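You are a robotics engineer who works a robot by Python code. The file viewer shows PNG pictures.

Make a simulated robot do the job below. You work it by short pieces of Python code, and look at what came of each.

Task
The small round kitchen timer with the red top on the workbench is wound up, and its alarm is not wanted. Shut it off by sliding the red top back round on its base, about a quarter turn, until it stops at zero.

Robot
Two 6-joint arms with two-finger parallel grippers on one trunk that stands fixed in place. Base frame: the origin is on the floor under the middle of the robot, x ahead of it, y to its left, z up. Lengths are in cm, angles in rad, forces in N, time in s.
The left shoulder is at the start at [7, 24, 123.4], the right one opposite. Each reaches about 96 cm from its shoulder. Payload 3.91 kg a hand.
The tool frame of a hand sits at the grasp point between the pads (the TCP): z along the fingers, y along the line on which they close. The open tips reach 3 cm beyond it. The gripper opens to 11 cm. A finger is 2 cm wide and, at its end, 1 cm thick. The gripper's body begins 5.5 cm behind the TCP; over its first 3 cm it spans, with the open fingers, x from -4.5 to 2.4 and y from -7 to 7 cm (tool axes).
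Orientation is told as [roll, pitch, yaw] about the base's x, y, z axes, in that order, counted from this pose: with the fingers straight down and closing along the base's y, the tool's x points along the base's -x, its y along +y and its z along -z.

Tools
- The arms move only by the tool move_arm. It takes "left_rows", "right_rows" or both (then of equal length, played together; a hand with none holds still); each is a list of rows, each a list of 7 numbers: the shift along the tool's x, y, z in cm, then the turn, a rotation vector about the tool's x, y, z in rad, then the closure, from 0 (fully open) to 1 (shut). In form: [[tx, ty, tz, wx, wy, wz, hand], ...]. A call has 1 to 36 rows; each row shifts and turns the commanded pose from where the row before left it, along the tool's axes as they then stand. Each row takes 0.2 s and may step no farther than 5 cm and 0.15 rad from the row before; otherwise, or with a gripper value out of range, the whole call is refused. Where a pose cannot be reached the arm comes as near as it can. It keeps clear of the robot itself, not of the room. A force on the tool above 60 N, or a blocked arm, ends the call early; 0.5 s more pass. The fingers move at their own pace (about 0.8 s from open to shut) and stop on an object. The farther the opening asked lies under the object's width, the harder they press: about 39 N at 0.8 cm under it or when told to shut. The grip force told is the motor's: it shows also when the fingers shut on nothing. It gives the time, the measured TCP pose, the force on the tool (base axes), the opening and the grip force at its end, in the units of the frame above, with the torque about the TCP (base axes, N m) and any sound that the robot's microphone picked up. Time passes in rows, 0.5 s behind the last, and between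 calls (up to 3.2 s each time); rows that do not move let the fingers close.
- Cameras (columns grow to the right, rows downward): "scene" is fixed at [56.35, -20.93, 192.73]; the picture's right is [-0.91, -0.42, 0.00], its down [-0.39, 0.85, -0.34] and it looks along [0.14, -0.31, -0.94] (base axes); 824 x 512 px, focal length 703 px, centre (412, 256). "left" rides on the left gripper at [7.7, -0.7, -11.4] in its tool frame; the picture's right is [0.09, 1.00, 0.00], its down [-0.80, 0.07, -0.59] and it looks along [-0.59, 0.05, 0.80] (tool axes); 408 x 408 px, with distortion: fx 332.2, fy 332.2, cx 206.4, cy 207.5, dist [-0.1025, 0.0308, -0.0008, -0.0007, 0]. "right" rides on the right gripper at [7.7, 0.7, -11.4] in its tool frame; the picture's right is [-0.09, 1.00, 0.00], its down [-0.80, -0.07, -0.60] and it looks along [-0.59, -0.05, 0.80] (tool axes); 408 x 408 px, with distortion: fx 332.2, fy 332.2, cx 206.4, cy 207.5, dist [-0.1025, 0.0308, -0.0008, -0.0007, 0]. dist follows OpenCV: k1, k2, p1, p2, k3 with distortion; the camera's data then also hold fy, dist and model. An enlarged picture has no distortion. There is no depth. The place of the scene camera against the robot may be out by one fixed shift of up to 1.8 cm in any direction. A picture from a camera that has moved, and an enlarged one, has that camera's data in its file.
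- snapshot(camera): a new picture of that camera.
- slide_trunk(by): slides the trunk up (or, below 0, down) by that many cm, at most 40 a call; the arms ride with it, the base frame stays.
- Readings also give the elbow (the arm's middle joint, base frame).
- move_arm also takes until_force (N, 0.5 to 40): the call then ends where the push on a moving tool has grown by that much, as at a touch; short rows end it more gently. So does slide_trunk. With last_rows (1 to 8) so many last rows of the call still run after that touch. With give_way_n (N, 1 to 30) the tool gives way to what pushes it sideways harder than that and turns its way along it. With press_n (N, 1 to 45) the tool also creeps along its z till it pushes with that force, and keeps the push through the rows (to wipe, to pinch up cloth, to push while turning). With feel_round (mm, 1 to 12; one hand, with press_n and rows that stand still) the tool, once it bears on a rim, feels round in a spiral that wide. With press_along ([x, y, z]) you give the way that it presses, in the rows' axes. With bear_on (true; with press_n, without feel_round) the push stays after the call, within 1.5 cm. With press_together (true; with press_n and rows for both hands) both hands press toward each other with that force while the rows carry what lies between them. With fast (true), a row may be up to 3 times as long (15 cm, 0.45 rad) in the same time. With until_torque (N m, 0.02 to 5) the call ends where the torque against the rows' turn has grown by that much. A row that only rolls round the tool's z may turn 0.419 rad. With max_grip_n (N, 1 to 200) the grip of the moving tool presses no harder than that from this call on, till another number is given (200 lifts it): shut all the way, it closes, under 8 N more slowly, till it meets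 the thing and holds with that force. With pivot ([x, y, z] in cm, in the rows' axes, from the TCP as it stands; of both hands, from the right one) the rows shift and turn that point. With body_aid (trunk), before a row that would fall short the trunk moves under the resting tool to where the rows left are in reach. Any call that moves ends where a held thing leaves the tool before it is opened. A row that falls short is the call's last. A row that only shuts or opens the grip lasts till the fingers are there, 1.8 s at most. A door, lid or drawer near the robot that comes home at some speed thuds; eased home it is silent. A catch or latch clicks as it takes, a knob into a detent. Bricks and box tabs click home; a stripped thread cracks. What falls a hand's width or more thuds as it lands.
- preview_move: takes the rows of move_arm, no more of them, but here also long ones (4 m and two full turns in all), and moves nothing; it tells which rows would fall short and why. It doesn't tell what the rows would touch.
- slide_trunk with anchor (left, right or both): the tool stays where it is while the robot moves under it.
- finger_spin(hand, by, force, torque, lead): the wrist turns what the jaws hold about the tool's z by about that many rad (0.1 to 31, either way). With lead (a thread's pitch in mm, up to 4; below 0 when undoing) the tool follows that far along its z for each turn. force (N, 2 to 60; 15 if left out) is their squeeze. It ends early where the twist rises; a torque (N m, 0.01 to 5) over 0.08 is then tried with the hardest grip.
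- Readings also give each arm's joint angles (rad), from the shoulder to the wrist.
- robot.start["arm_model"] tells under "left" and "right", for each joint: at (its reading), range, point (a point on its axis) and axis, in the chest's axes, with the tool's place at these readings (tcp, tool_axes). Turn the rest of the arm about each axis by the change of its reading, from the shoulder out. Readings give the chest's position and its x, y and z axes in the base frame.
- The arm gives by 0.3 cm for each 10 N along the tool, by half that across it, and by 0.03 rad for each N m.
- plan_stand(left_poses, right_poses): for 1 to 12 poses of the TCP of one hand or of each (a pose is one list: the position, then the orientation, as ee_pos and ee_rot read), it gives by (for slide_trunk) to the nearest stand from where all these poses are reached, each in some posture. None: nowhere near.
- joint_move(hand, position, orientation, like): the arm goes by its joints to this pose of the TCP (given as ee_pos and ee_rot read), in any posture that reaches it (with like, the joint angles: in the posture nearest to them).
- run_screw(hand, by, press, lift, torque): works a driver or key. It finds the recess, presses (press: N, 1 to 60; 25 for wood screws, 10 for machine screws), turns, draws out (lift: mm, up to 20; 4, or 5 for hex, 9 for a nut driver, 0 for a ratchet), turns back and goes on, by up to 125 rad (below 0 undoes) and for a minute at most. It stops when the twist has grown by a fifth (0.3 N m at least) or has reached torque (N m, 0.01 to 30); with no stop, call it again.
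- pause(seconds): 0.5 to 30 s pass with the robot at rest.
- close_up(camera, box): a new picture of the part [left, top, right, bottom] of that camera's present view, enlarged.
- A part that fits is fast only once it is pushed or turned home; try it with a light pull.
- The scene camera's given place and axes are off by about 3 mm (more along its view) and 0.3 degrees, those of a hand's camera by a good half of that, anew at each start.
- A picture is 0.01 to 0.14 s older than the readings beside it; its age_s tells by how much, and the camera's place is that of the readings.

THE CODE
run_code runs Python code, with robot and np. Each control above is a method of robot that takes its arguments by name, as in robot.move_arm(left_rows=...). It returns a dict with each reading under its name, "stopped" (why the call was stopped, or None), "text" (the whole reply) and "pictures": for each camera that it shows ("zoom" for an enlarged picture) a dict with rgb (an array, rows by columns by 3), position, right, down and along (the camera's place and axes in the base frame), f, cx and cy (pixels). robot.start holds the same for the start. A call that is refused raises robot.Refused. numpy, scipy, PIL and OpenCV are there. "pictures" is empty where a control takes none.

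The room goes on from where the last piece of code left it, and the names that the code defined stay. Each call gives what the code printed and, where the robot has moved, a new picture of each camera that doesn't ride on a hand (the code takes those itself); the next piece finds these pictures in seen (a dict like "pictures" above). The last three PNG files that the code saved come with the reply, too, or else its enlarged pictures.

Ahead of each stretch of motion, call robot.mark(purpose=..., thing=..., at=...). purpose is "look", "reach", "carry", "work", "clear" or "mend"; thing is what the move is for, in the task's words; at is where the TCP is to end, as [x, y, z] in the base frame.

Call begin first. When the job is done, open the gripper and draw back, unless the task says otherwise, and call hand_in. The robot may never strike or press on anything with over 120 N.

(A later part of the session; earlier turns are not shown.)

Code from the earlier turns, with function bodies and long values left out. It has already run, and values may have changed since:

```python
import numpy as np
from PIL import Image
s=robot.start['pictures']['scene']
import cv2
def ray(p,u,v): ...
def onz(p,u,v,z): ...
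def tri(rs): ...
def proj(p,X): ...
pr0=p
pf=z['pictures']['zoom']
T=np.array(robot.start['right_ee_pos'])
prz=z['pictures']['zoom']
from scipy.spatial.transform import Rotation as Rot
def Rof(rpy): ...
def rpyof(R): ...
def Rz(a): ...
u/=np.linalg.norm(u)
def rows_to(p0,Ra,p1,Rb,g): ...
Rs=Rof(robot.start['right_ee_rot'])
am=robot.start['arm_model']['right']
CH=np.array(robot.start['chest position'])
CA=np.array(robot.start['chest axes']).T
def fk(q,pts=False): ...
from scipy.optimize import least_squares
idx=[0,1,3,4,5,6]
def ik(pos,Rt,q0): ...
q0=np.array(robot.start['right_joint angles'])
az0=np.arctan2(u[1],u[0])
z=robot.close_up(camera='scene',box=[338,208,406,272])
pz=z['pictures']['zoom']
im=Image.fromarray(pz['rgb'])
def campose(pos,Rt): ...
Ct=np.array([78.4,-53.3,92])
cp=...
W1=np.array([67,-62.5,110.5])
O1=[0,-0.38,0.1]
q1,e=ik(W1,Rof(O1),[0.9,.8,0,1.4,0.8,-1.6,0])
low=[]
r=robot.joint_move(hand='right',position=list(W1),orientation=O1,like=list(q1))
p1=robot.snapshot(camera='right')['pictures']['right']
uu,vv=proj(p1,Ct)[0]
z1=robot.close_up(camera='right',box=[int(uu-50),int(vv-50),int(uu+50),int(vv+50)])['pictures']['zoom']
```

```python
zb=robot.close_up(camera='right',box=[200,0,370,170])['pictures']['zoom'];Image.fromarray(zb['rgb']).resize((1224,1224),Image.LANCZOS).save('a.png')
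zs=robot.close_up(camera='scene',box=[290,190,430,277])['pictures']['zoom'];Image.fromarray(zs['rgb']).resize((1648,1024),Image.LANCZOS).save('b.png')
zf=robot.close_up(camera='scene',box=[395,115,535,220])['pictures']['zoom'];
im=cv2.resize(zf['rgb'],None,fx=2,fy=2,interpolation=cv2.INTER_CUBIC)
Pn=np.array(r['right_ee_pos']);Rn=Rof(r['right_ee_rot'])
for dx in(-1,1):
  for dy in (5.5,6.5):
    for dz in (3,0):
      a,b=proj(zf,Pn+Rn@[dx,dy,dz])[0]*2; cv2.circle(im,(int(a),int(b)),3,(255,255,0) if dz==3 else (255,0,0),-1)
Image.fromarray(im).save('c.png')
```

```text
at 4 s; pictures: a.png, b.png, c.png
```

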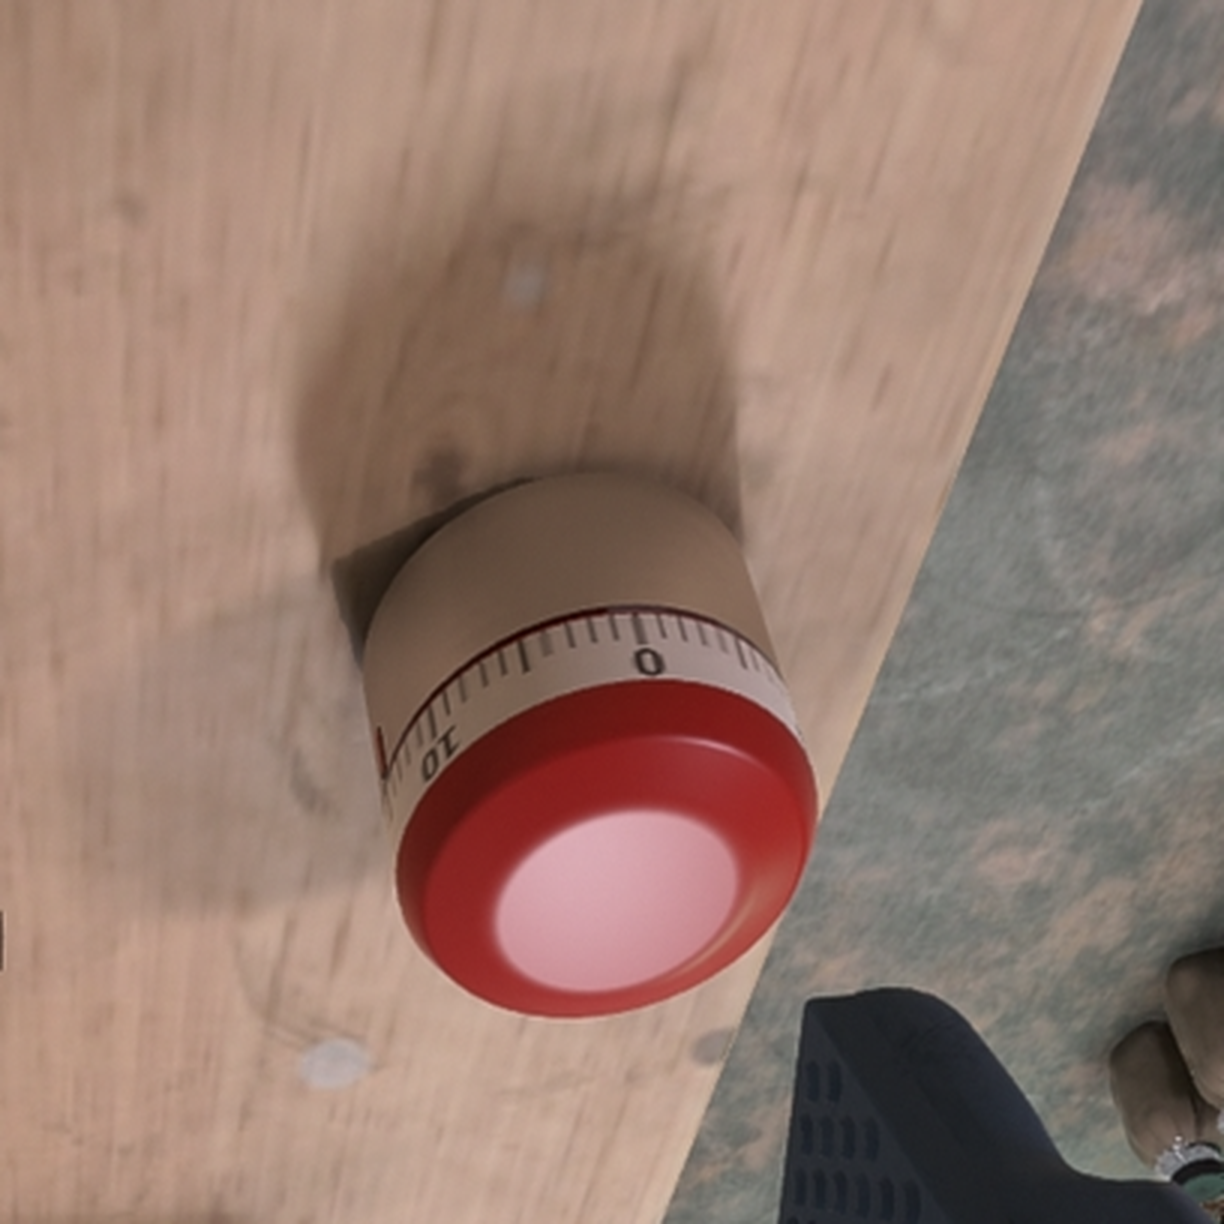

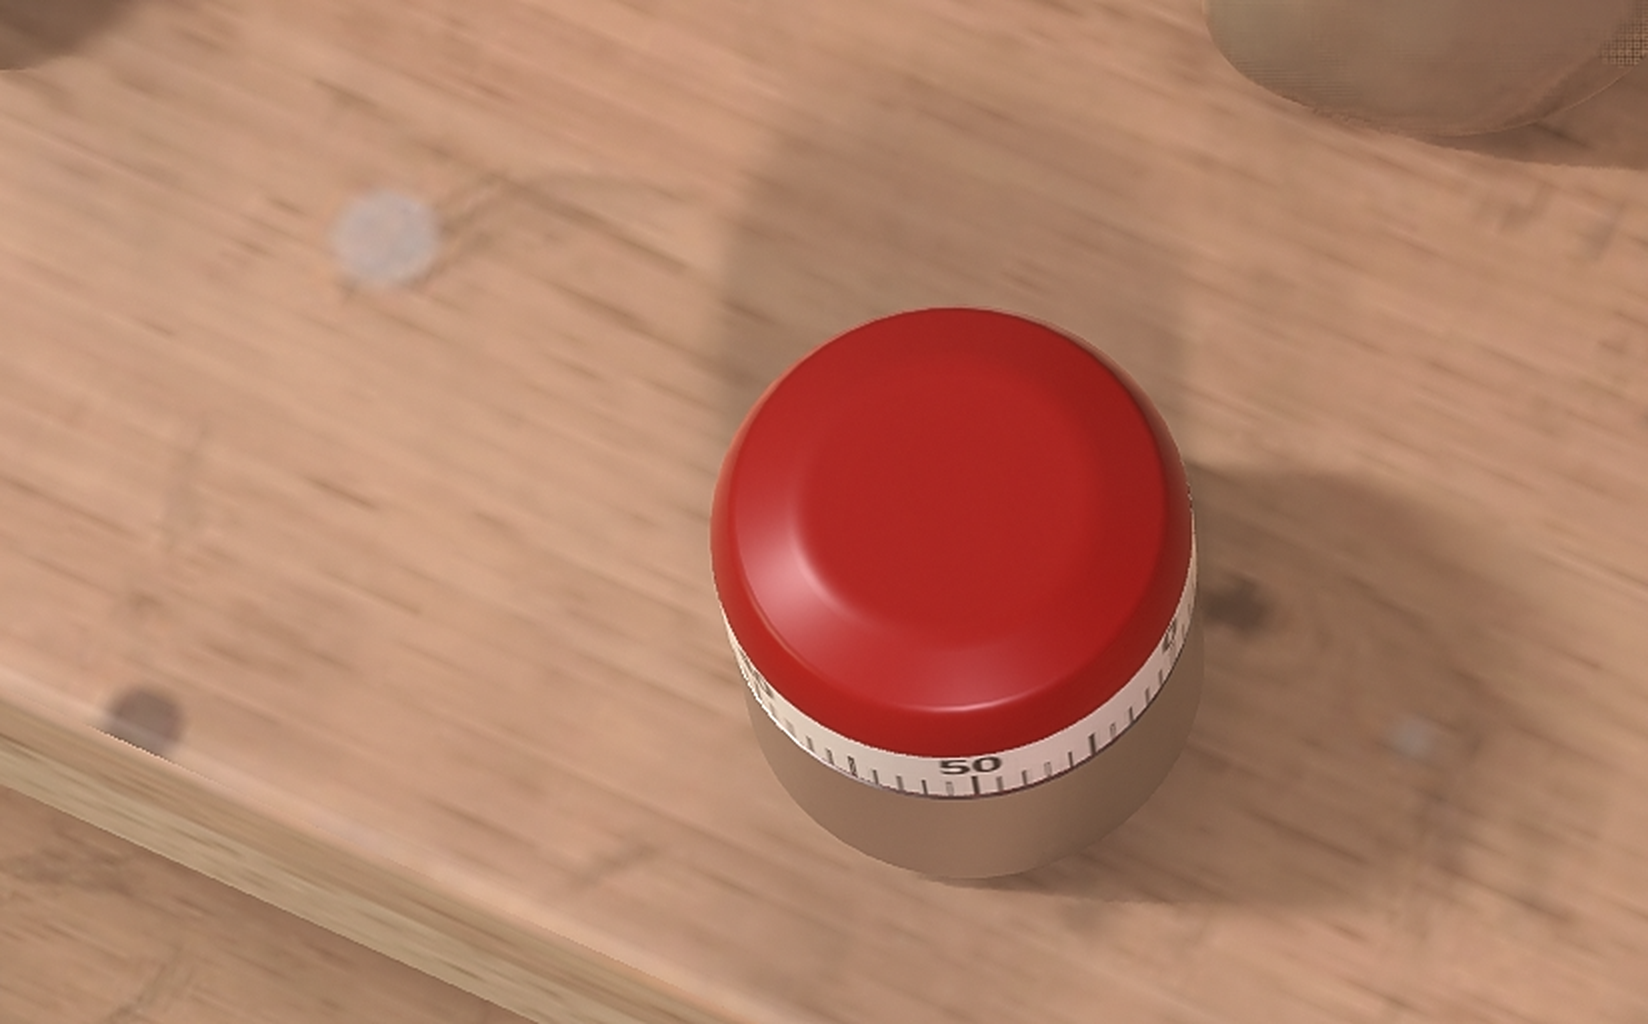

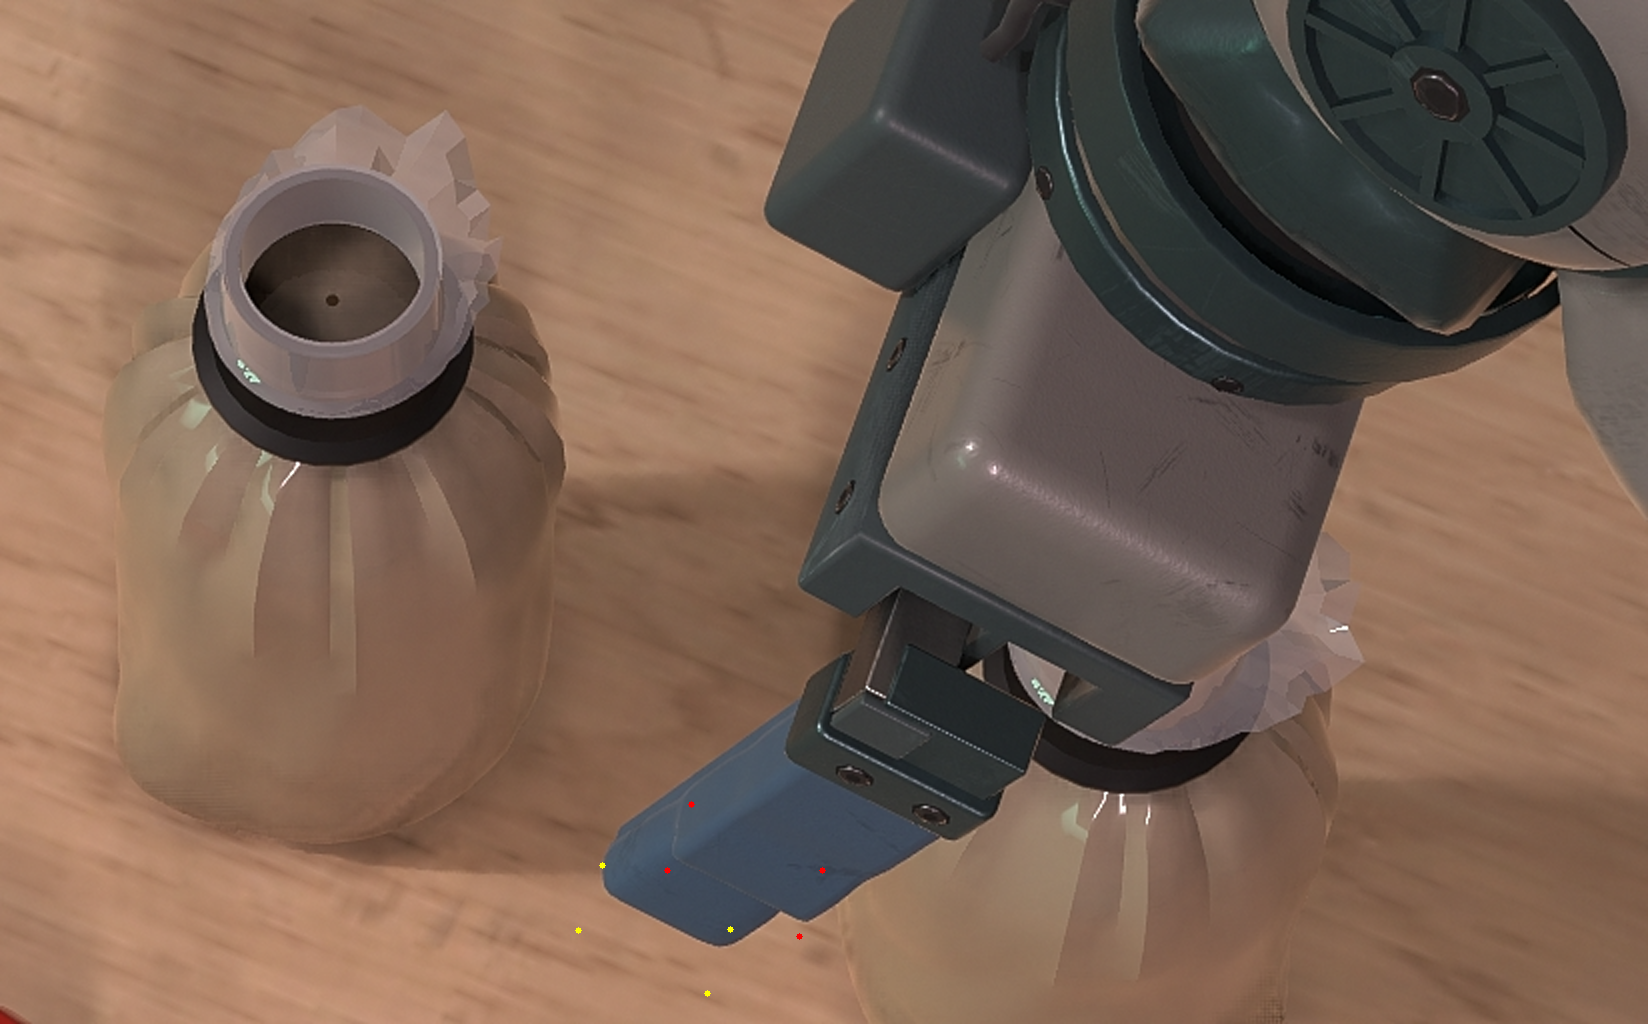

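```python
def sh(p,o):
    q=dict(p);q['position']=np.array(p['position'])+o;return q
# spots: (scene cam, uv),(hand cam, uv)
spots=[((zs,(386/2,238/2)),(zb,(334/3,1063/3))),((zs,(1412/2,740/2)),(zb,(525/3,286/3))),((zs,(1238/2,606/2)),(zb,(440/3,476/3))),
       ((pf,(82,76)),(prz,(301,197.5))),((s,(404.3,108.3)),(p1,(71.5,128.3))),((s,(441.5,86.3)),(p1,(4.7,106.3)))]
def circ(c,r_,z,a): a=np.atleast_1d(a);return np.c_[c[0]+r_*np.cos(a),c[1]+r_*np.sin(a),np.full(len(a),z)]
tk_h={0:(633,319),5:(436,364),10:(277,484),-5:(811,360)}
tk_s={-10:(837,792),-5:(996,738),-15:(669,764),0:(1107,619)}
def res(x):
    o=x[:3];zb_=x[3];c=x[4:6];R_=x[6];zs_=x[7];a0=x[8];zt=x[9];out=[]
    for (ca,ua),(cb,ub) in spots: out+=list((onz(sh(ca,o),*ua,zb_)-onz(cb,*ub,zb_))[:2]/0.15)
    for m,uv in tk_h.items(): out+=list((proj(z1,circ(c,R_,zs_,a0+m*np.pi/30))[0]*3-uv)/3)
    for m,uv in tk_s.items(): out+=list((proj(sh(pz,o),circ(c,R_,zs_,a0+m*np.pi/30))[0]*2-uv)/3)
    out+=list((proj(z1,[*c,zt])[0]*3-(601,820))/8)
    out+=list((proj(sh(zf,o),Pn+Rn@[0,6.4,2.9])[0]*2-(663,921))/15)
    out+=list((proj(sh(pf,o),T+[0,6.4,-2.9])[0]-(295,390))/10)
    return np.r_[out,o/1.2]
sol=least_squares(res,[0,0,0,89,78.4,-53.3,3.1,92,np.pi,95]);print(sol.x);print(sol.fun)
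print(np.sqrt(np.diag(np.linalg.inv(sol.jac.T@sol.jac))))
off=sol.x[:3]
print('bag1',tri([ray(sh(zf,off),332/2,262/2),ray(p1,314/2,361/2)]))
print('bag2',tri([ray(sh(s,off),498,177),ray(p1,259/2,46/2)]))
```

```text
[  0.352   0.371  -0.243  87.864  78.821 -53.563   3.128  91.409   3.143  93.885]
[ 0.226  0.309 -0.175  0.45   0.035  0.132 -0.175 -0.652  0.048 -0.758 -0.769 -0.306  0.745  0.269 -0.111  0.381 -0.23  -1.221 -0.168  0.363 -0.177
  0.344  0.152 -0.142  0.273  0.741 -0.33  -1.188 -0.296  0.069  1.437  0.837  0.496  0.174  0.293  0.309 -0.203]
[0.062 0.166 0.31  0.156 0.107 0.045 0.02  0.125 0.006 0.145]
bag1 (array([ 77.375, -66.286, 101.875]), [np.float64(0.053999884293277414), np.float64(0.0539998842933046)])
bag2 (array([ 64.216, -66.219, 101.782]), [np.float64(0.016018681523903858), np.float64(0.01601868152393229)])
at 4 s; pictures: none, as the robot has not moved
```

```python
from scipy.spatial.transform import Slerp
cen=np.array([78.82,-53.56]);LEAN=0.35;Y0=-1.05
def grasp(cen,yaw,ztip=91.8):
    Rg=Rof([0,-LEAN,yaw]);zt=Rg[:,2]
    K=np.r_[cen,ztip+0.6*np.cos(LEAN)]
    return K-2.4*zt,Rg
G,Rg=grasp(cen,Y0);PRE=G-5*Rg[:,2];print(G,PRE)
def mkrows(p,R_,poses,gs):
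    rows=[]
    for (p2,R2),g in zip(poses,gs):
        rows.append([float(v) for v in list(R_.T@(p2-p))+list(Rot.from_matrix(R_.T@R2).as_rotvec())+[g]]);p,R_=p2,R2
    return rows
Ra=Rof(O1);sl=Slerp([0,1],Rot.from_matrix([Ra,Rg]))
ctrl=PRE-7*Rg[:,2]
N=13;ts=[(lambda t:t*t*(3-2*t))(i/N) for i in range(1,N+1)]
poses=[((1-t)**2*W1+2*t*(1-t)*ctrl+t*t*PRE,sl(t).as_matrix()) for t in ts]
hp=np.array([[x,y,z] for x in(-1,1) for y in(-6.8,6.8) for z in(3,0,-3)]+[[x,y,z] for x in(-4.5,2.4) for y in(-7.5,7.5) for z in(-5.5,-8.5)]+[[x,y,z] for x in(6,11) for y in(-2,3) for z in(-9.5,-14)])
def clear(p,R_):
    P=p+hp@R_.T;m=99
    for b in ([77.4,-66.3],[64.2,-66.2]):
        dr=np.maximum(np.linalg.norm(P[:,:2]-b,axis=1)-3.6,0);dz=np.maximum(P[:,2]-102,0);m=min(m,np.hypot(dr,dz).min())
    return m
print([round(clear(*q),1) for q in poses]);print([round(clear(*grasp(cen,y)),1) for y in np.linspace(Y0,Y0+1.7,8)])
rows=mkrows(W1,Ra,poses,[0.22*t for t in ts])
print(np.abs(np.linalg.norm(np.array(rows)[:,3:6],axis=1)).max())
pv=robot.preview_move(right_rows=rows+mkrows(PRE,Rg,[grasp(cen,y) for y in np.linspace(Y0,Y0+1.7,13)],[0.22]*13));print(pv['text'])
if 'short' not in pv['text'] and min(clear(*q) for q in poses)>3:
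    robot.mark(purpose='reach',thing='red top of the kitchen timer',at=list(G))
    r=robot.move_arm(right_rows=rows);print(r['text'])
    p2=robot.snapshot(camera='right')['pictures']['right'];Image.fromarray(p2['rgb']).resize((816,816),Image.LANCZOS).save('a.png')
    uu,vv=proj(p2,[*cen,91.5])[0]
    z2=robot.close_up(camera='right',box=[int(uu-90),max(0,int(vv-90)),int(uu+90),max(0,int(vv-90))+180])['pictures']['zoom']
    Image.fromarray(z2['rgb']).resize((1224,1224),Image.LANCZOS).save('b.png')
```

```text
[ 78.411 -52.846  94.618] [ 77.557 -51.359  99.315]
[np.float64(5.3), np.float64(4.8), np.float64(4.3), np.float64(4.0), np.float64(3.9), np.float64(3.9), np.float64(4.6), np.float64(5.5), np.float64(6.3), np.float64(6.8), np.float64(7.1), np.float64(7.3), np.float64(7.3)]
[np.float64(5.2), np.float64(3.5), np.float64(2.1), np.float64(1.6), np.float64(2.1), np.float64(1.5), np.float64(0.1), np.float64(0.0)]
0.1324705633348491
every row is in reach
time: 7.2
left_ee_pos: [72.39, 23.97, 92.0]
left_ee_rot: [0.001, 0.0, -0.001]
left_wrist_force: [-0.1, -0.5, -0.2]
left_moment: [0.0, 0.01, -0.01]
left_width: 11.0
left_grasp_force: 0.1
left_joint angles: [0.836, 0.0, 0.0, 1.187, -0.002, -2.019, 0.0]
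left_elbow: [39.04, 24.17, 97.53]
right_ee_pos: [77.48, -51.51, 99.4]
right_ee_rot: [-0.001, -0.346, -1.051]
right_wrist_force: [0.4, 0.0, 0.0]
right_moment: [0.0, -0.01, -0.01]
right_width: 8.72
right_grasp_force: 0.1
right_joint angles: [1.021, 0.347, 0.0, 0.941, -0.061, -1.731, 0.756]
right_elbow: [41.04, -37.8, 104.9]
right joints allow a turn about the tool's z of: [2.094, -3.665]
trunk travel left (down, up): [-72.9, 21.1]
chest position: [0.59, -0.07, 123.32]
chest axes: [[1.0, 0.0, -0.0042], [0.0, 1.0, 0.0008], [0.0042, -0.0008, 1.0]]
at 7 s; pictures: scene, a.png, b.png
```

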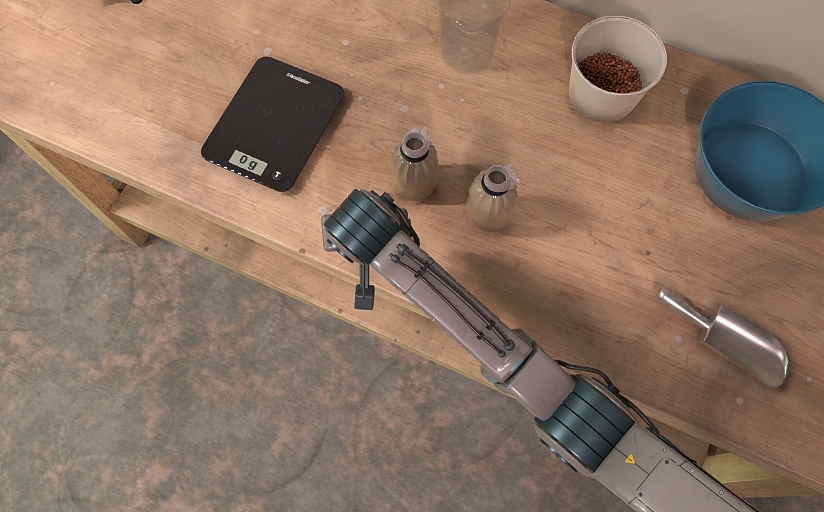

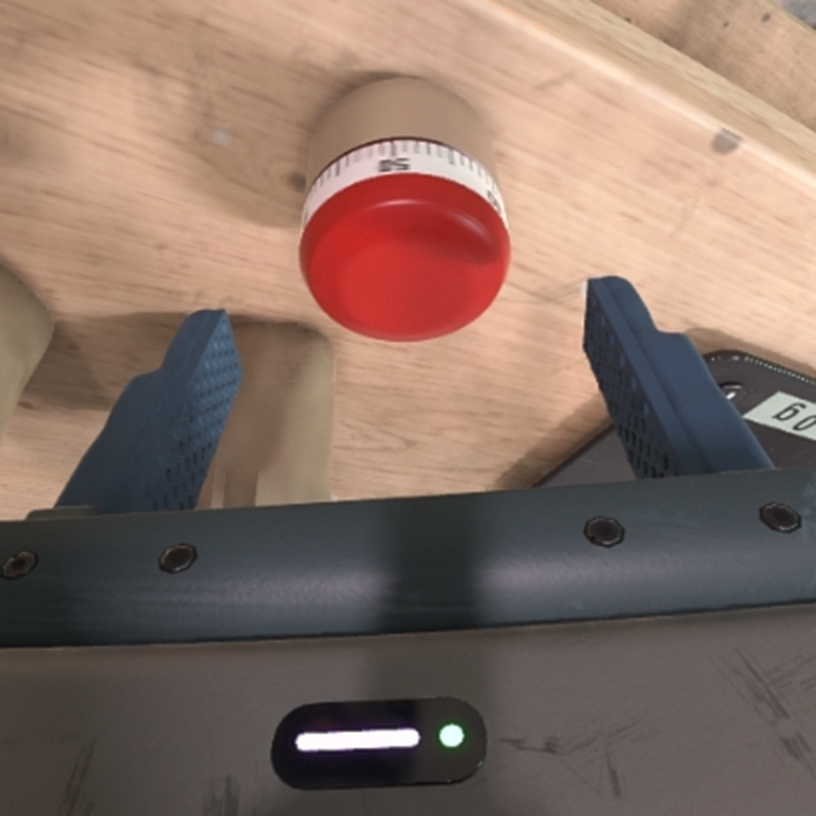

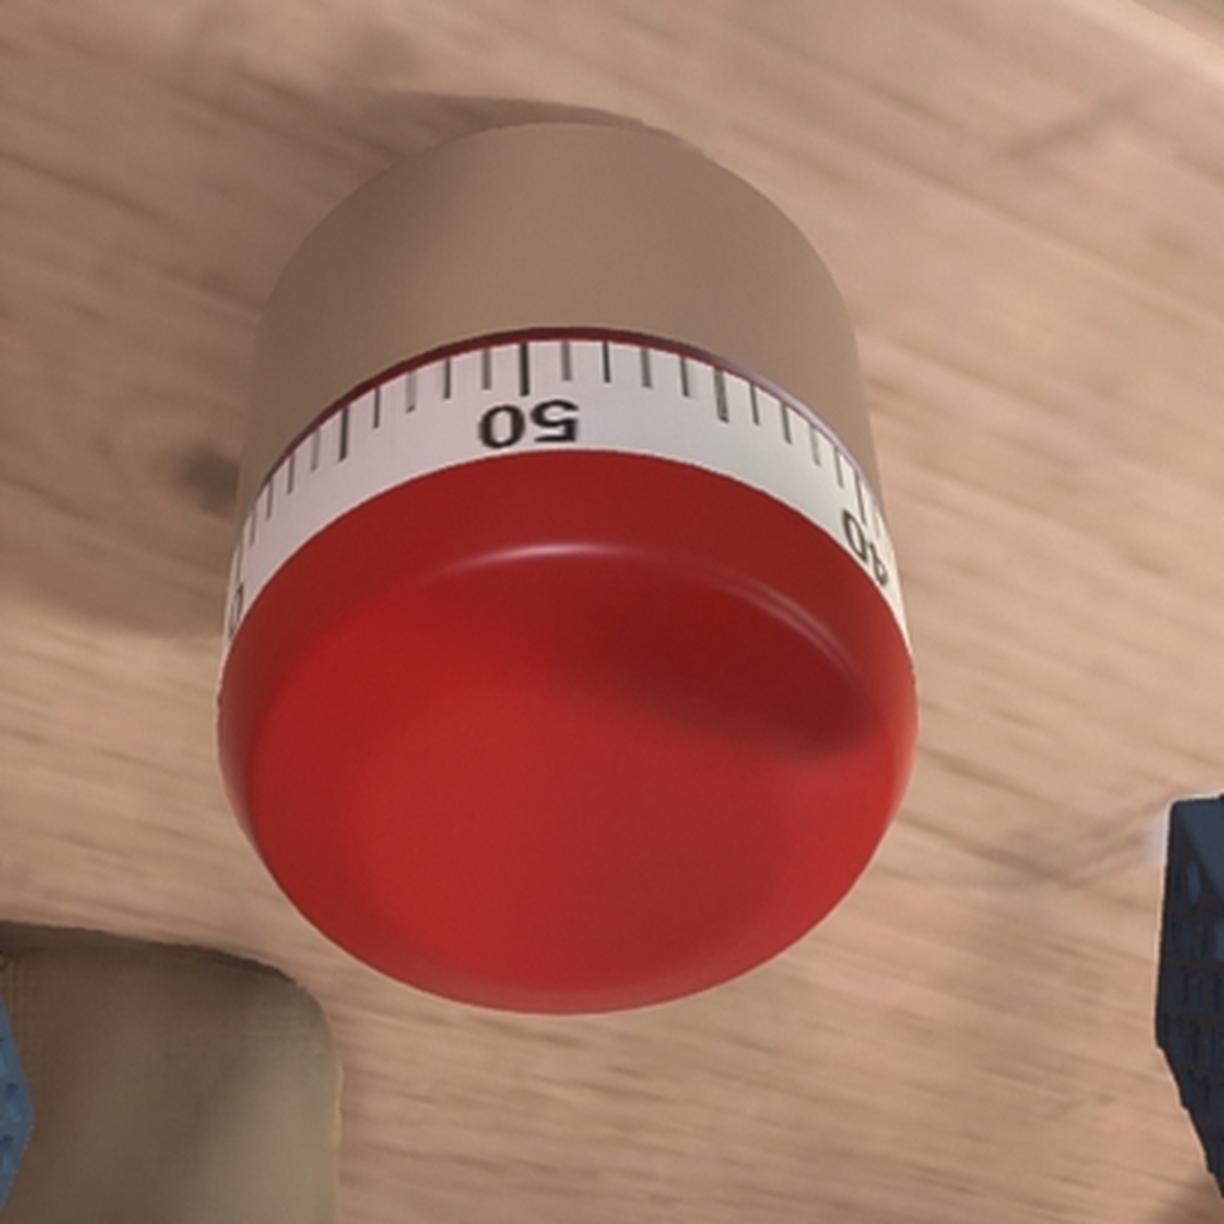

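```python
tk2={-10:(525,342),-5:(346,408),-15:(719,369),-20:(859,478),-12:(606.5,341),-8:(448,357)}
sp2=[((zb,(525/3,286/3)),(p2,(220/2,137/2))),((zb,(440/3,476/3)),(z2,(215/3,480/3)))]
def res2(x):
    c=x[4:6];out=list(res(x))
    for m,uv in tk2.items(): out+=list((proj(z2,circ(c,x[6],x[7],x[10]+m*np.pi/30))[0]*3-uv)/4)
    for (ca,ua),(cb,ub) in sp2: out+=list((onz(ca,*ua,x[3])-onz(cb,*ub,x[3]))[:2]/0.15)
    return np.array(out)
sol2=least_squares(res2,np.r_[sol.x,np.pi]);print(sol2.x);print(sol2.fun)
for (ca,ua),(cb,ub) in sp2: print(tri([ray(ca,*ua),ray(cb,*ub)]))
print('55 tick',tri([ray(z1,811/3,360/3),ray(z2,346/3,408/3)]))
for Rr in (3.05,3.1,3.15):
    f=lambda x:np.concatenate([proj(z2,circ(x[:2],Rr,x[2],x[3]+m*np.pi/30))[0]*3-uv for m,uv in tk2.items()])
    so=least_squares(f,[78.8,-53.5,91.4,np.pi]);print(Rr,so.x,np.abs(so.fun).max())
    f=lambda x:np.concatenate([proj(z1,circ(x[:2],Rr,x[2],x[3]+m*np.pi/30))[0]*3-uv for m,uv in tk_h.items()])
    so=least_squares(f,[78.8,-53.5,91.4,np.pi]);print('   ',so.x,np.abs(so.fun).max())
Pn2=np.array(r['right_ee_pos']);Rn2=Rof(r['right_ee_rot'])
zw=robot.close_up(camera='right',box=[80,20,330,270])['pictures']['zoom']
im=cv2.resize(zw['rgb'],None,fx=3,fy=3,interpolation=cv2.INTER_CUBIC)
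for dx in(-1,-.8,.8,1):
  for sg in (-1,1):
    for dz in (3,2,0):
      a,b=proj(zw,Pn2+Rn2@[dx,sg*4.36,dz])[0]*3; cv2.circle(im,(int(a),int(b)),3,(255,255,0) if dz==3 else (255,0,0),-1)
x=sol2.x
for zz in (x[3],x[7],x[7]+1.1):
    for a,b in proj(zw,circ(x[4:6],x[6],zz,np.linspace(0,6.28,90)))*3: cv2.circle(im,(int(a),int(b)),2,(0,255,0),-1)
Image.fromarray(im).save('a.png')
zc=robot.close_up(camera='scene',box=[280,160,530,316])['pictures']['zoom'];Image.fromarray(zc['rgb']).save('b.png')
```

```text
[  0.212  -0.009  -0.804  88.245  78.506 -53.639   3.097  91.723   3.154  94.196   3.186]
[ 0.162  0.488 -0.611  0.645 -0.334  0.313  0.516 -1.738 -0.108 -1.105 -1.01  -0.816  1.173 -1.339  0.161 -0.548  0.335 -1.606  0.828 -1.802  0.237
  0.449  0.284 -0.589  0.628  1.461 -0.74  -1.97   0.425 -0.099  0.178  1.035 -0.19   1.318  0.176 -0.007 -0.67   0.649  1.832  1.287  2.722  0.885
 -0.01   1.526 -2.483  0.274  1.26   0.675  2.598  1.462 -0.857  1.373 -0.905]
(array([ 72.654, -55.215,  88.249]), [np.float64(0.11926928530210704), np.float64(0.119269285302113)])
(array([ 75.549, -55.931,  88.226]), [np.float64(0.11030768890298828), np.float64(0.11030768890298269)])
55 tick (array([ 75.734, -52.139,  91.783]), [np.float64(0.07101205880592772), np.float64(0.07101205880593629)])
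3.05 [ 78.243 -53.427  92.042   3.142] 2.7580937726423826
    [ 78.237 -53.775  92.07    3.153] 2.192531797715219
3.1 [ 78.339 -53.624  91.787   3.142] 2.7580934395662666
    [ 78.612 -53.623  91.642   3.153] 2.192531884411437
3.15 [ 78.434 -53.821  91.533   3.142] 2.7580938726553086
    [ 78.987 -53.472  91.214   3.153] 2.1925317523458148
at 7 s; pictures: a.png, b.png
```

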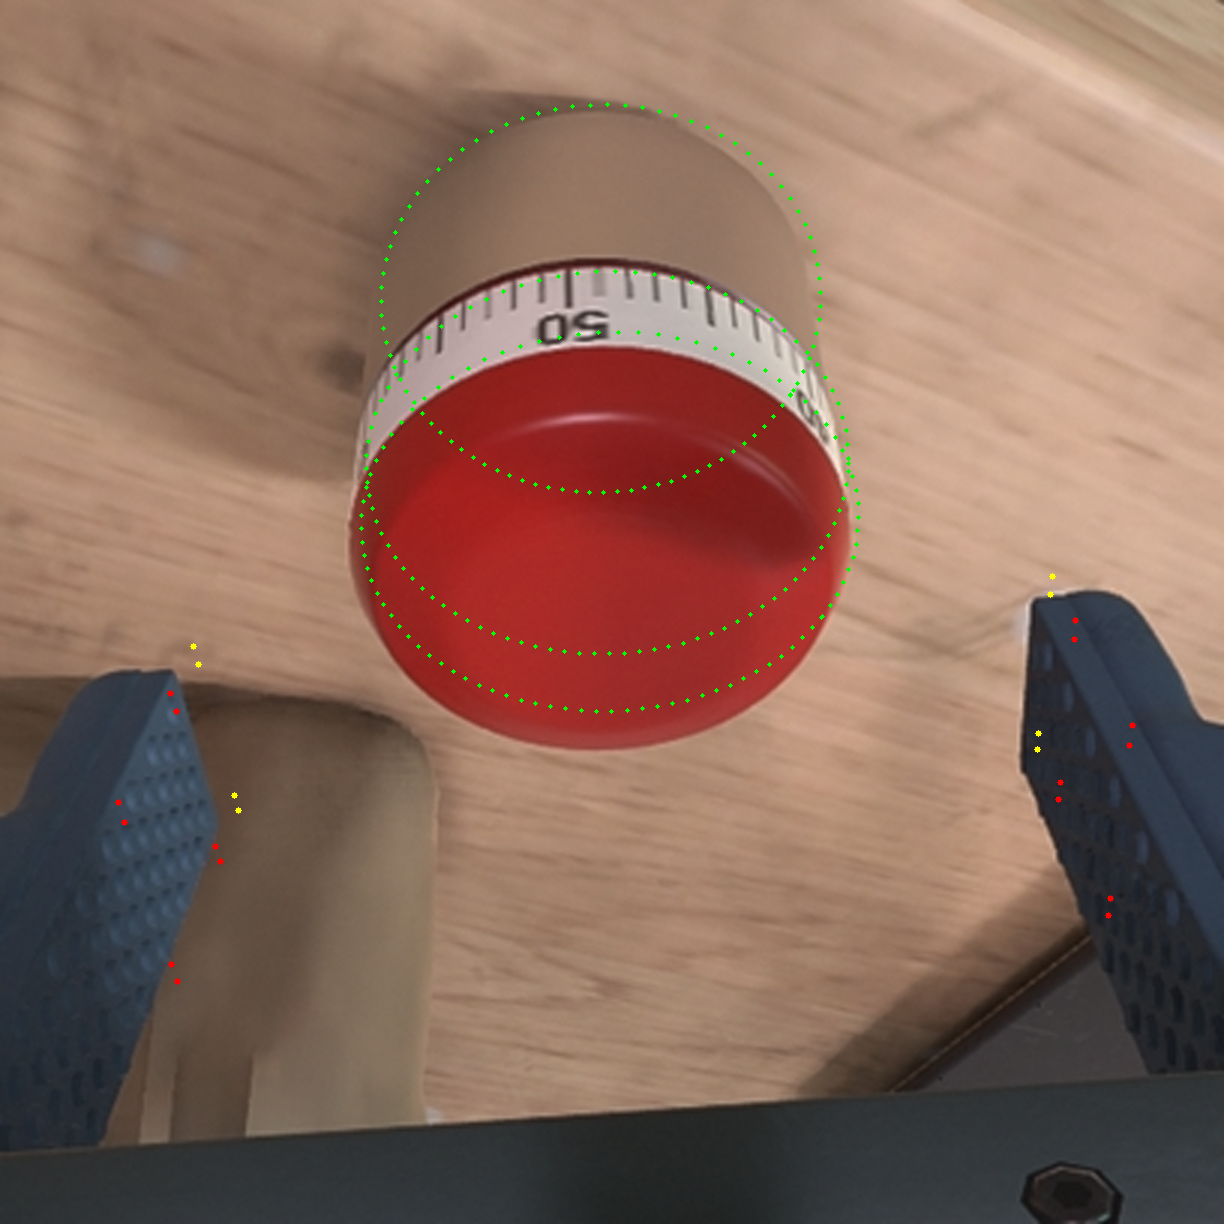

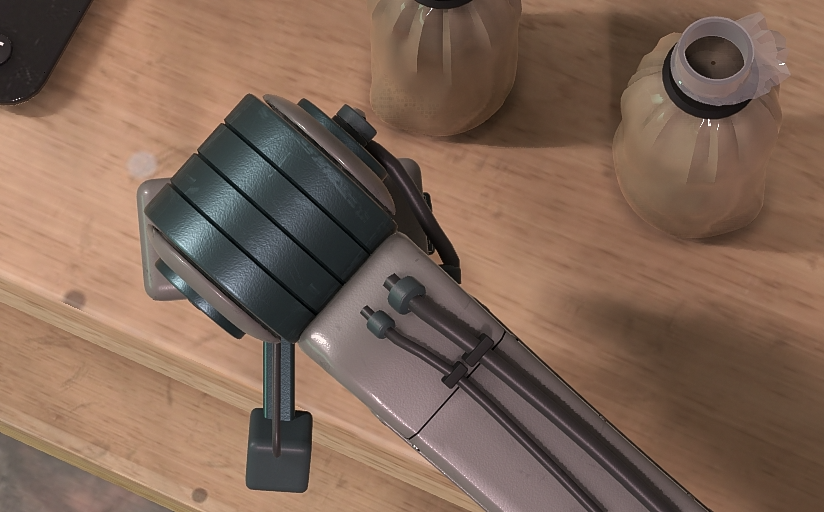

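```python
def adj(p,Rt,d):
    q=dict(p);Rw=Rot.from_rotvec(Rt@d[3:6]).as_matrix()
    q['position']=np.array(p['position'])+Rt@d[:3]
    for k in('right','down','along'):q[k]=Rw@np.array(p[k])
    return q
fing=[((1,-1),(173,671)),((-1,-1),(218,828)),((1,1),(1033,599)),((-1,1),(1022,768))]
def res3(x):
    o=x[:3];zb_=x[3];c=x[4:6];R_=x[6];zs_=x[7];a0=x[8];zt=x[9];d=x[11:17];w=x[17];tz=x[18];hw=x[19];out=[]
    H=lambda p: adj(p,Rs if p is prz else Rn2 if (p is p2 or p is z2 or p is zw) else Rn,d)
    for (ca,ua),(cb,ub) in spots: out+=list((onz(sh(ca,o),*ua,zb_)-onz(H(cb),*ub,zb_))[:2]/0.2)
    for m,uv in tk_h.items(): out+=list((proj(H(z1),circ(c,R_,zs_,a0+m*np.pi/30))[0]*3-uv)/3)
    for m,uv in tk_s.items(): out+=list((proj(sh(pz,o),circ(c,R_,zs_,a0+m*np.pi/30))[0]*2-uv)/4)
    out+=list((proj(H(z1),[*c,zt])[0]*3-(601,820))/8)
    out+=list((proj(sh(zf,o),Pn+Rn@[0,6.4,2.9])[0]*2-(663,921))/25)
    out+=list((proj(sh(pf,o),T+[0,6.4,-2.9])[0]-(295,390))/20)
    for m,uv in tk2.items(): out+=list((proj(H(z2),circ(c,R_,zs_,x[10]+m*np.pi/30))[0]*3-uv)/3)
    for (ca,ua),(cb,ub) in sp2: out+=list((onz(H(ca),*ua,zb_)-onz(H(cb),*ub,zb_))[:2]/0.12)
    for (sx,sy),uv in fing: out+=list((proj(H(zw),Pn2+Rn2@[sx*w,sy*hw,tz])[0]*3-uv)/3)
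    return np.r_[out,o/1.2,d[:3]/0.17,d[3:]/0.003,(tz-3)/0.25,(hw-4.36)/0.04]
sol3=least_squares(res3,np.r_[sol2.x,np.zeros(6),0.95,3,4.36]);print(sol3.x);print(sol3.fun)
print(np.sqrt(np.diag(np.linalg.inv(sol3.jac.T@sol3.jac))))
x=sol3.x;dcam=x[11:17]
im=cv2.resize(z2['rgb'],None,fx=3,fy=3,interpolation=cv2.INTER_CUBIC)
for zz in (x[3],x[7],x[7]+1.35):
    for a,b in proj(adj(z2,Rn2,dcam),circ(x[4:6],x[6],zz,np.linspace(0,6.28,90)))*3: cv2.circle(im,(int(a),int(b)),2,(0,255,0),-1)
Image.fromarray(im).save('a.png')
```

```text
[  0.185   0.206  -0.782  88.08   78.482 -53.481   3.107  91.651   3.142  94.087   3.138   0.142   0.23    0.008   0.001  -0.001   0.002   0.971
   2.829   4.366]
[ 0.055  0.171 -0.271  0.146 -0.098 -0.071  0.408 -1.348  0.161 -0.772 -0.383 -0.525  0.797  0.36  -0.307  0.574 -0.584 -0.886  0.128  0.439 -0.11
  0.192  0.194 -0.148  0.191  0.442 -0.105 -0.938 -0.32   0.074  0.289  0.079  0.018  0.116  0.372  0.155 -0.337 -0.882  0.377  0.372 -0.682 -1.026
 -0.013  0.482 -0.024  0.163  0.54  -0.282  0.39  -0.312  0.077 -0.194  0.353  0.21   0.401  0.181 -0.138 -0.318  0.154  0.172 -0.652  0.835  1.356
  0.048  0.21  -0.322  0.611 -0.684  0.139]
[0.083 0.124 0.364 0.137 0.03  0.04  0.016 0.118 0.007 0.15  0.007 0.07  0.043 0.129 0.002 0.002 0.002 0.019 0.159 0.032]
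at 7 s; pictures: a.png
```

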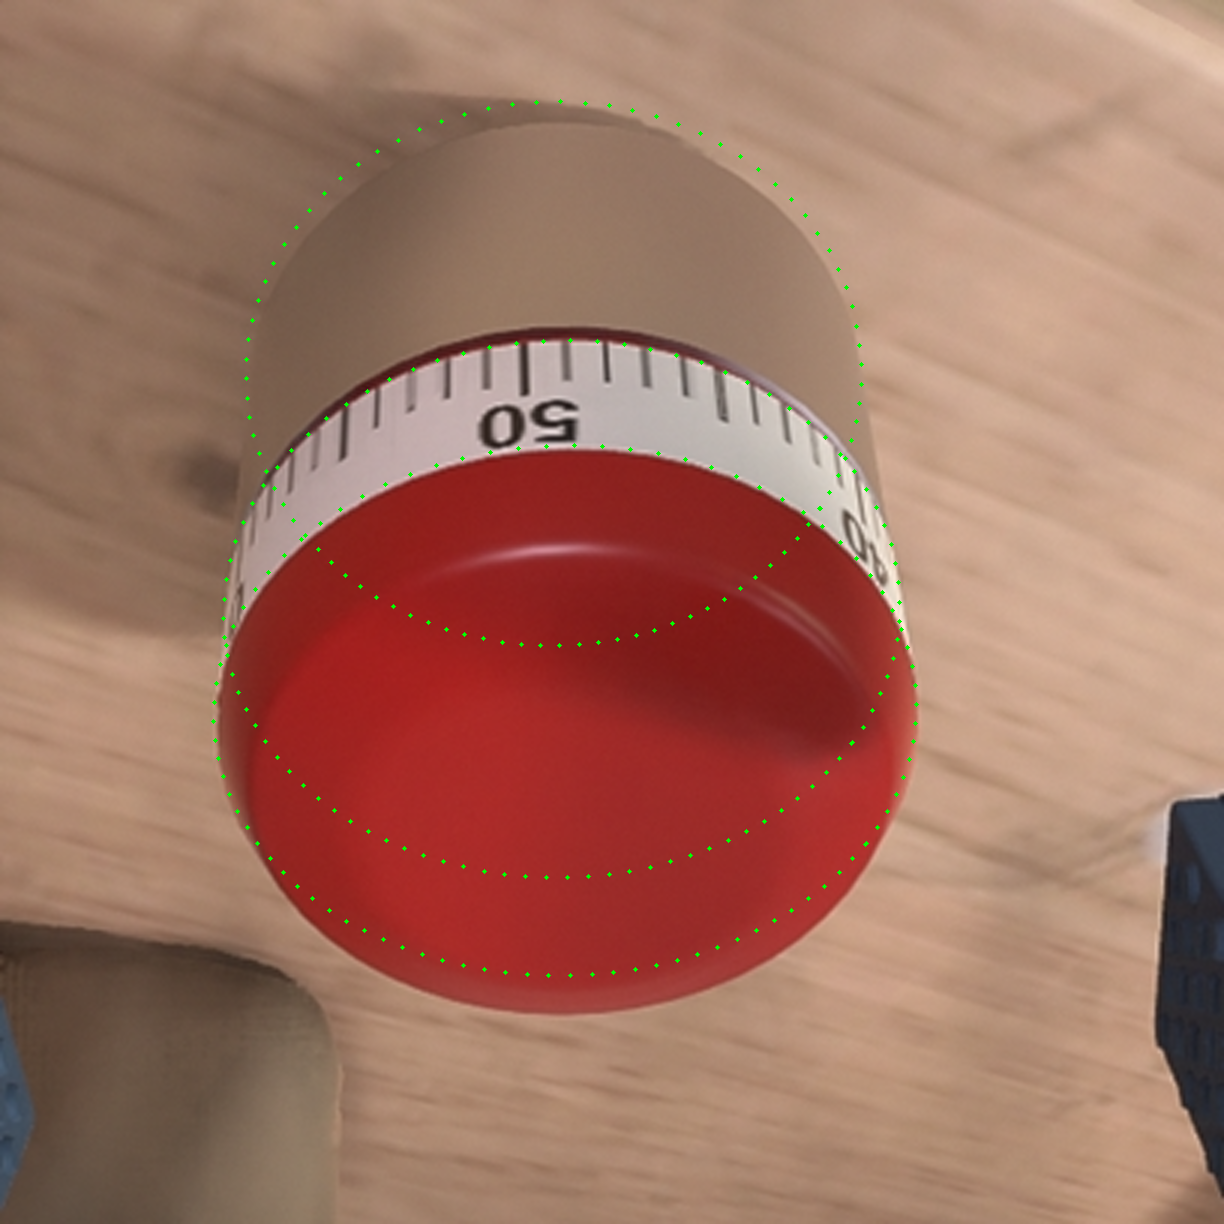

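```python
cen=sol3.x[4:6].copy()
G,Rg=grasp(cen,Y0,91.95)
d=Rg.T@(G-Pn2)
fr=np.array([0.12,0.24,0.28,0.22,0.11,0.03])
robot.mark(purpose='reach',thing='red top of the kitchen timer',at=list(G))
r=robot.move_arm(right_rows=[[*map(float,d*f),0,0,0,g] for f,g in zip(fr,[.22,.22,.24,.27,.3,.32])])
print(G,r['right_ee_pos'],r['right_ee_rot'],r['right_wrist_force'],r['right_width'],r['stopped'])
if np.linalg.norm(np.array(r['right_ee_pos'])-G)<0.25 and not r['stopped']:
    r=robot.move_arm(right_rows=[[0,0,0,0,0,0,1]],max_grip_n=32);print(r['text'])
def handpic(n='a.png',box=[80,20,330,270]):
    zz=robot.close_up(camera='right',box=box)['pictures']['zoom']
    Image.fromarray(zz['rgb']).resize((1224,1224),Image.LANCZOS).save(n);return zz
z3=handpic()
```

```text
[ 78.073 -52.767  94.768] [78.01, -52.69, 94.62] [-0.002, -0.353, -1.049] [0.4, -0.3, 0.2] 7.44 None
time: 9.9
left_ee_pos: [72.57, 23.86, 92.06]
left_ee_rot: [0.001, 0.0, -0.001]
left_wrist_force: [0.9, 0.5, -0.6]
left_mean force: [-0.14, 0.15, 0.0]
left_moment: [0.03, -0.01, -0.02]
left_width: 11.0
left_grasp_force: 0.0
left_joint angles: [0.836, 0.0, 0.0, 1.187, -0.002, -2.019, 0.0]
left_elbow: [39.04, 24.17, 97.53]
right_ee_pos: [78.24, -52.63, 94.61]
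right_ee_rot: [-0.002, -0.352, -1.049]
right_wrist_force: [-0.3, 0.8, 0.1]
right_mean force: [-0.2, -0.16, -0.02]
right_moment: [-0.01, -0.03, 0.01]
right_width: 6.06
right_grasp_force: 30.1
right_joint angles: [1.004, 0.349, 0.0, 0.836, -0.058, -1.611, 0.766]
right_elbow: [40.75, -37.96, 104.57]
right joints allow a turn about the tool's z of: [2.094, -3.665]
trunk travel left (down, up): [-72.9, 21.1]
chest position: [0.58, -0.06, 123.32]
chest axes: [[1.0, 0.0, -0.0042], [0.0, 1.0, 0.0007], [0.0042, -0.0007, 1.0]]
at 10 s; pictures: scene, a.png
```

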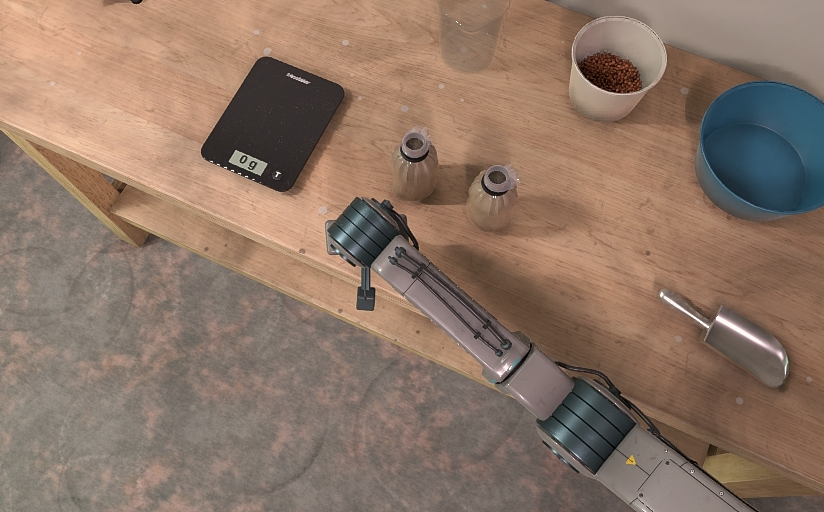

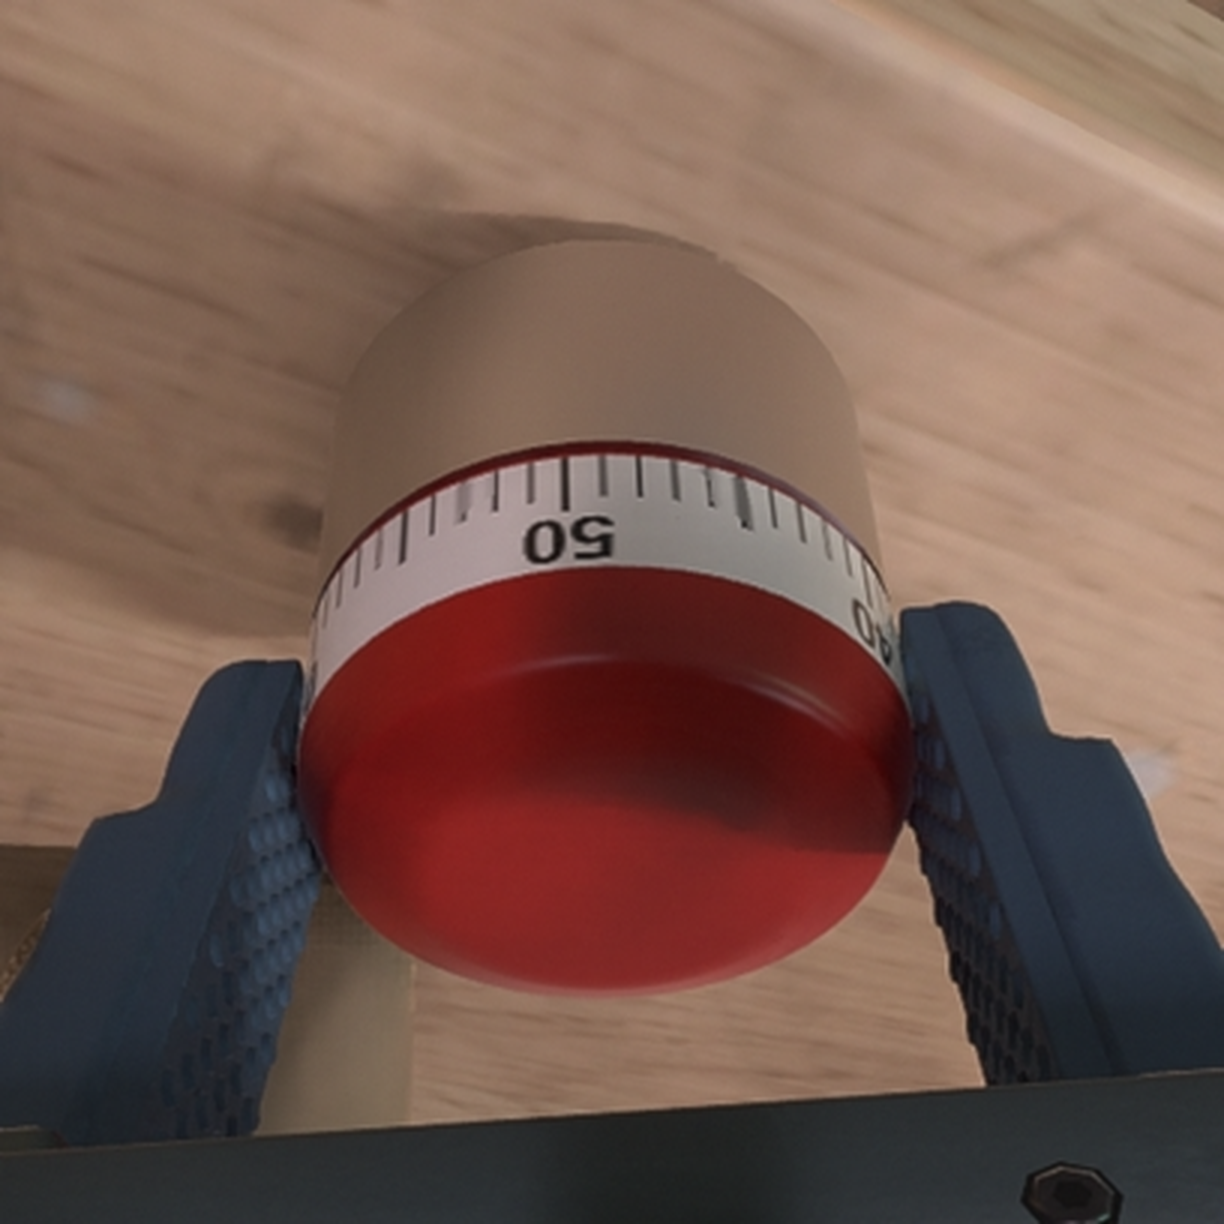

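```python
P3=np.array(r['right_ee_pos']);R3=Rof(r['right_ee_rot'])
tk3={-10:(565,459),-5:(406,513),-15:(741,477),-20:(866,560),-12:(639,457)}
c3=adj(z3,R3,dcam)
f=lambda x:np.concatenate([proj(c3,circ(x[:2],3.107,x[2],x[3]+m*np.pi/30))[0]*3-uv for m,uv in tk3.items()])
so=least_squares(f,[78.5,-53.5,91.6,np.pi]);print(so.x,np.abs(so.fun).max())
print('lowest tip corner',(P3+R3@[.97,3,2.83])[2],'tip mid',(P3+R3@[0,3,2.83])[2])
piv=R3.T@(np.r_[so.x[:2],P3[2]]-P3);print('pivot',piv)
piv[1]=0
up=Rg.T@[0,0,1.]
assert abs(np.linalg.norm(piv)-0.85)<0.25 and (P3+R3@[.97,3,2.83])[2]>so.x[2]-0.15
st=[0,0,0,0,0.03,0.06]+[0.09]*11+[0.07,0.05,0.04,0.03];print(sum(st))
robot.mark(purpose='work',thing='red top of the kitchen timer',at=list(grasp(cen,Y0+1.45,91.8)[0]))
r=robot.move_arm(right_rows=[[0,0,0,*map(float,up*a),1] for a in st],pivot=list(map(float,piv)),press_n=18,press_along=list(map(float,-up)),bear_on=True,until_torque=0.2)
print(r['text'])
z4=handpic()
zc=robot.close_up(camera='scene',box=[280,140,530,296])['pictures']['zoom'];Image.fromarray(zc['rgb']).save('b.png')
```

```text
[ 78.772 -53.417  91.605   3.16 ] 1.8612919058571151
lowest tip corner 91.61346195640438 tip mid 91.94789454626265
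pivot [-0.889  0.07   0.327]
1.27
time: 14.6
left_ee_pos: [72.31, 24.19, 92.09]
left_ee_rot: [0.0, -0.002, -0.001]
left_wrist_force: [0.1, 0.1, -0.3]
left_moment: [-0.02, 0.04, -0.03]
left_width: 11.0
left_grasp_force: 0.0
left_joint angles: [0.84, 0.0, 0.0, 1.18, -0.002, -2.016, 0.0]
left_elbow: [38.93, 24.11, 97.46]
right_ee_pos: [77.75, -53.49, 94.62]
right_ee_rot: [0.0, -0.365, 0.216]
right_wrist_force: [2.4, 0.9, 19.0]
right_still pressing with: 18
right_moment: [0.3, -0.17, -0.02]
right_width: 6.05
right_grasp_force: 29.6
right_joint angles: [0.96, 0.487, 0.0, 0.846, 0.471, -1.534, -0.524]
right_elbow: [37.94, -43.32, 104.19]
right joints allow a turn about the tool's z of: [3.491, -2.443]
trunk travel left (down, up): [-72.9, 21.1]
chest position: [0.07, 0.23, 123.32]
chest axes: [[1.0, 0.0, -0.0011], [0.0, 1.0, -0.0012], [0.0011, 0.0012, 1.0]]
at 15 s; pictures: scene, a.png, b.png
```

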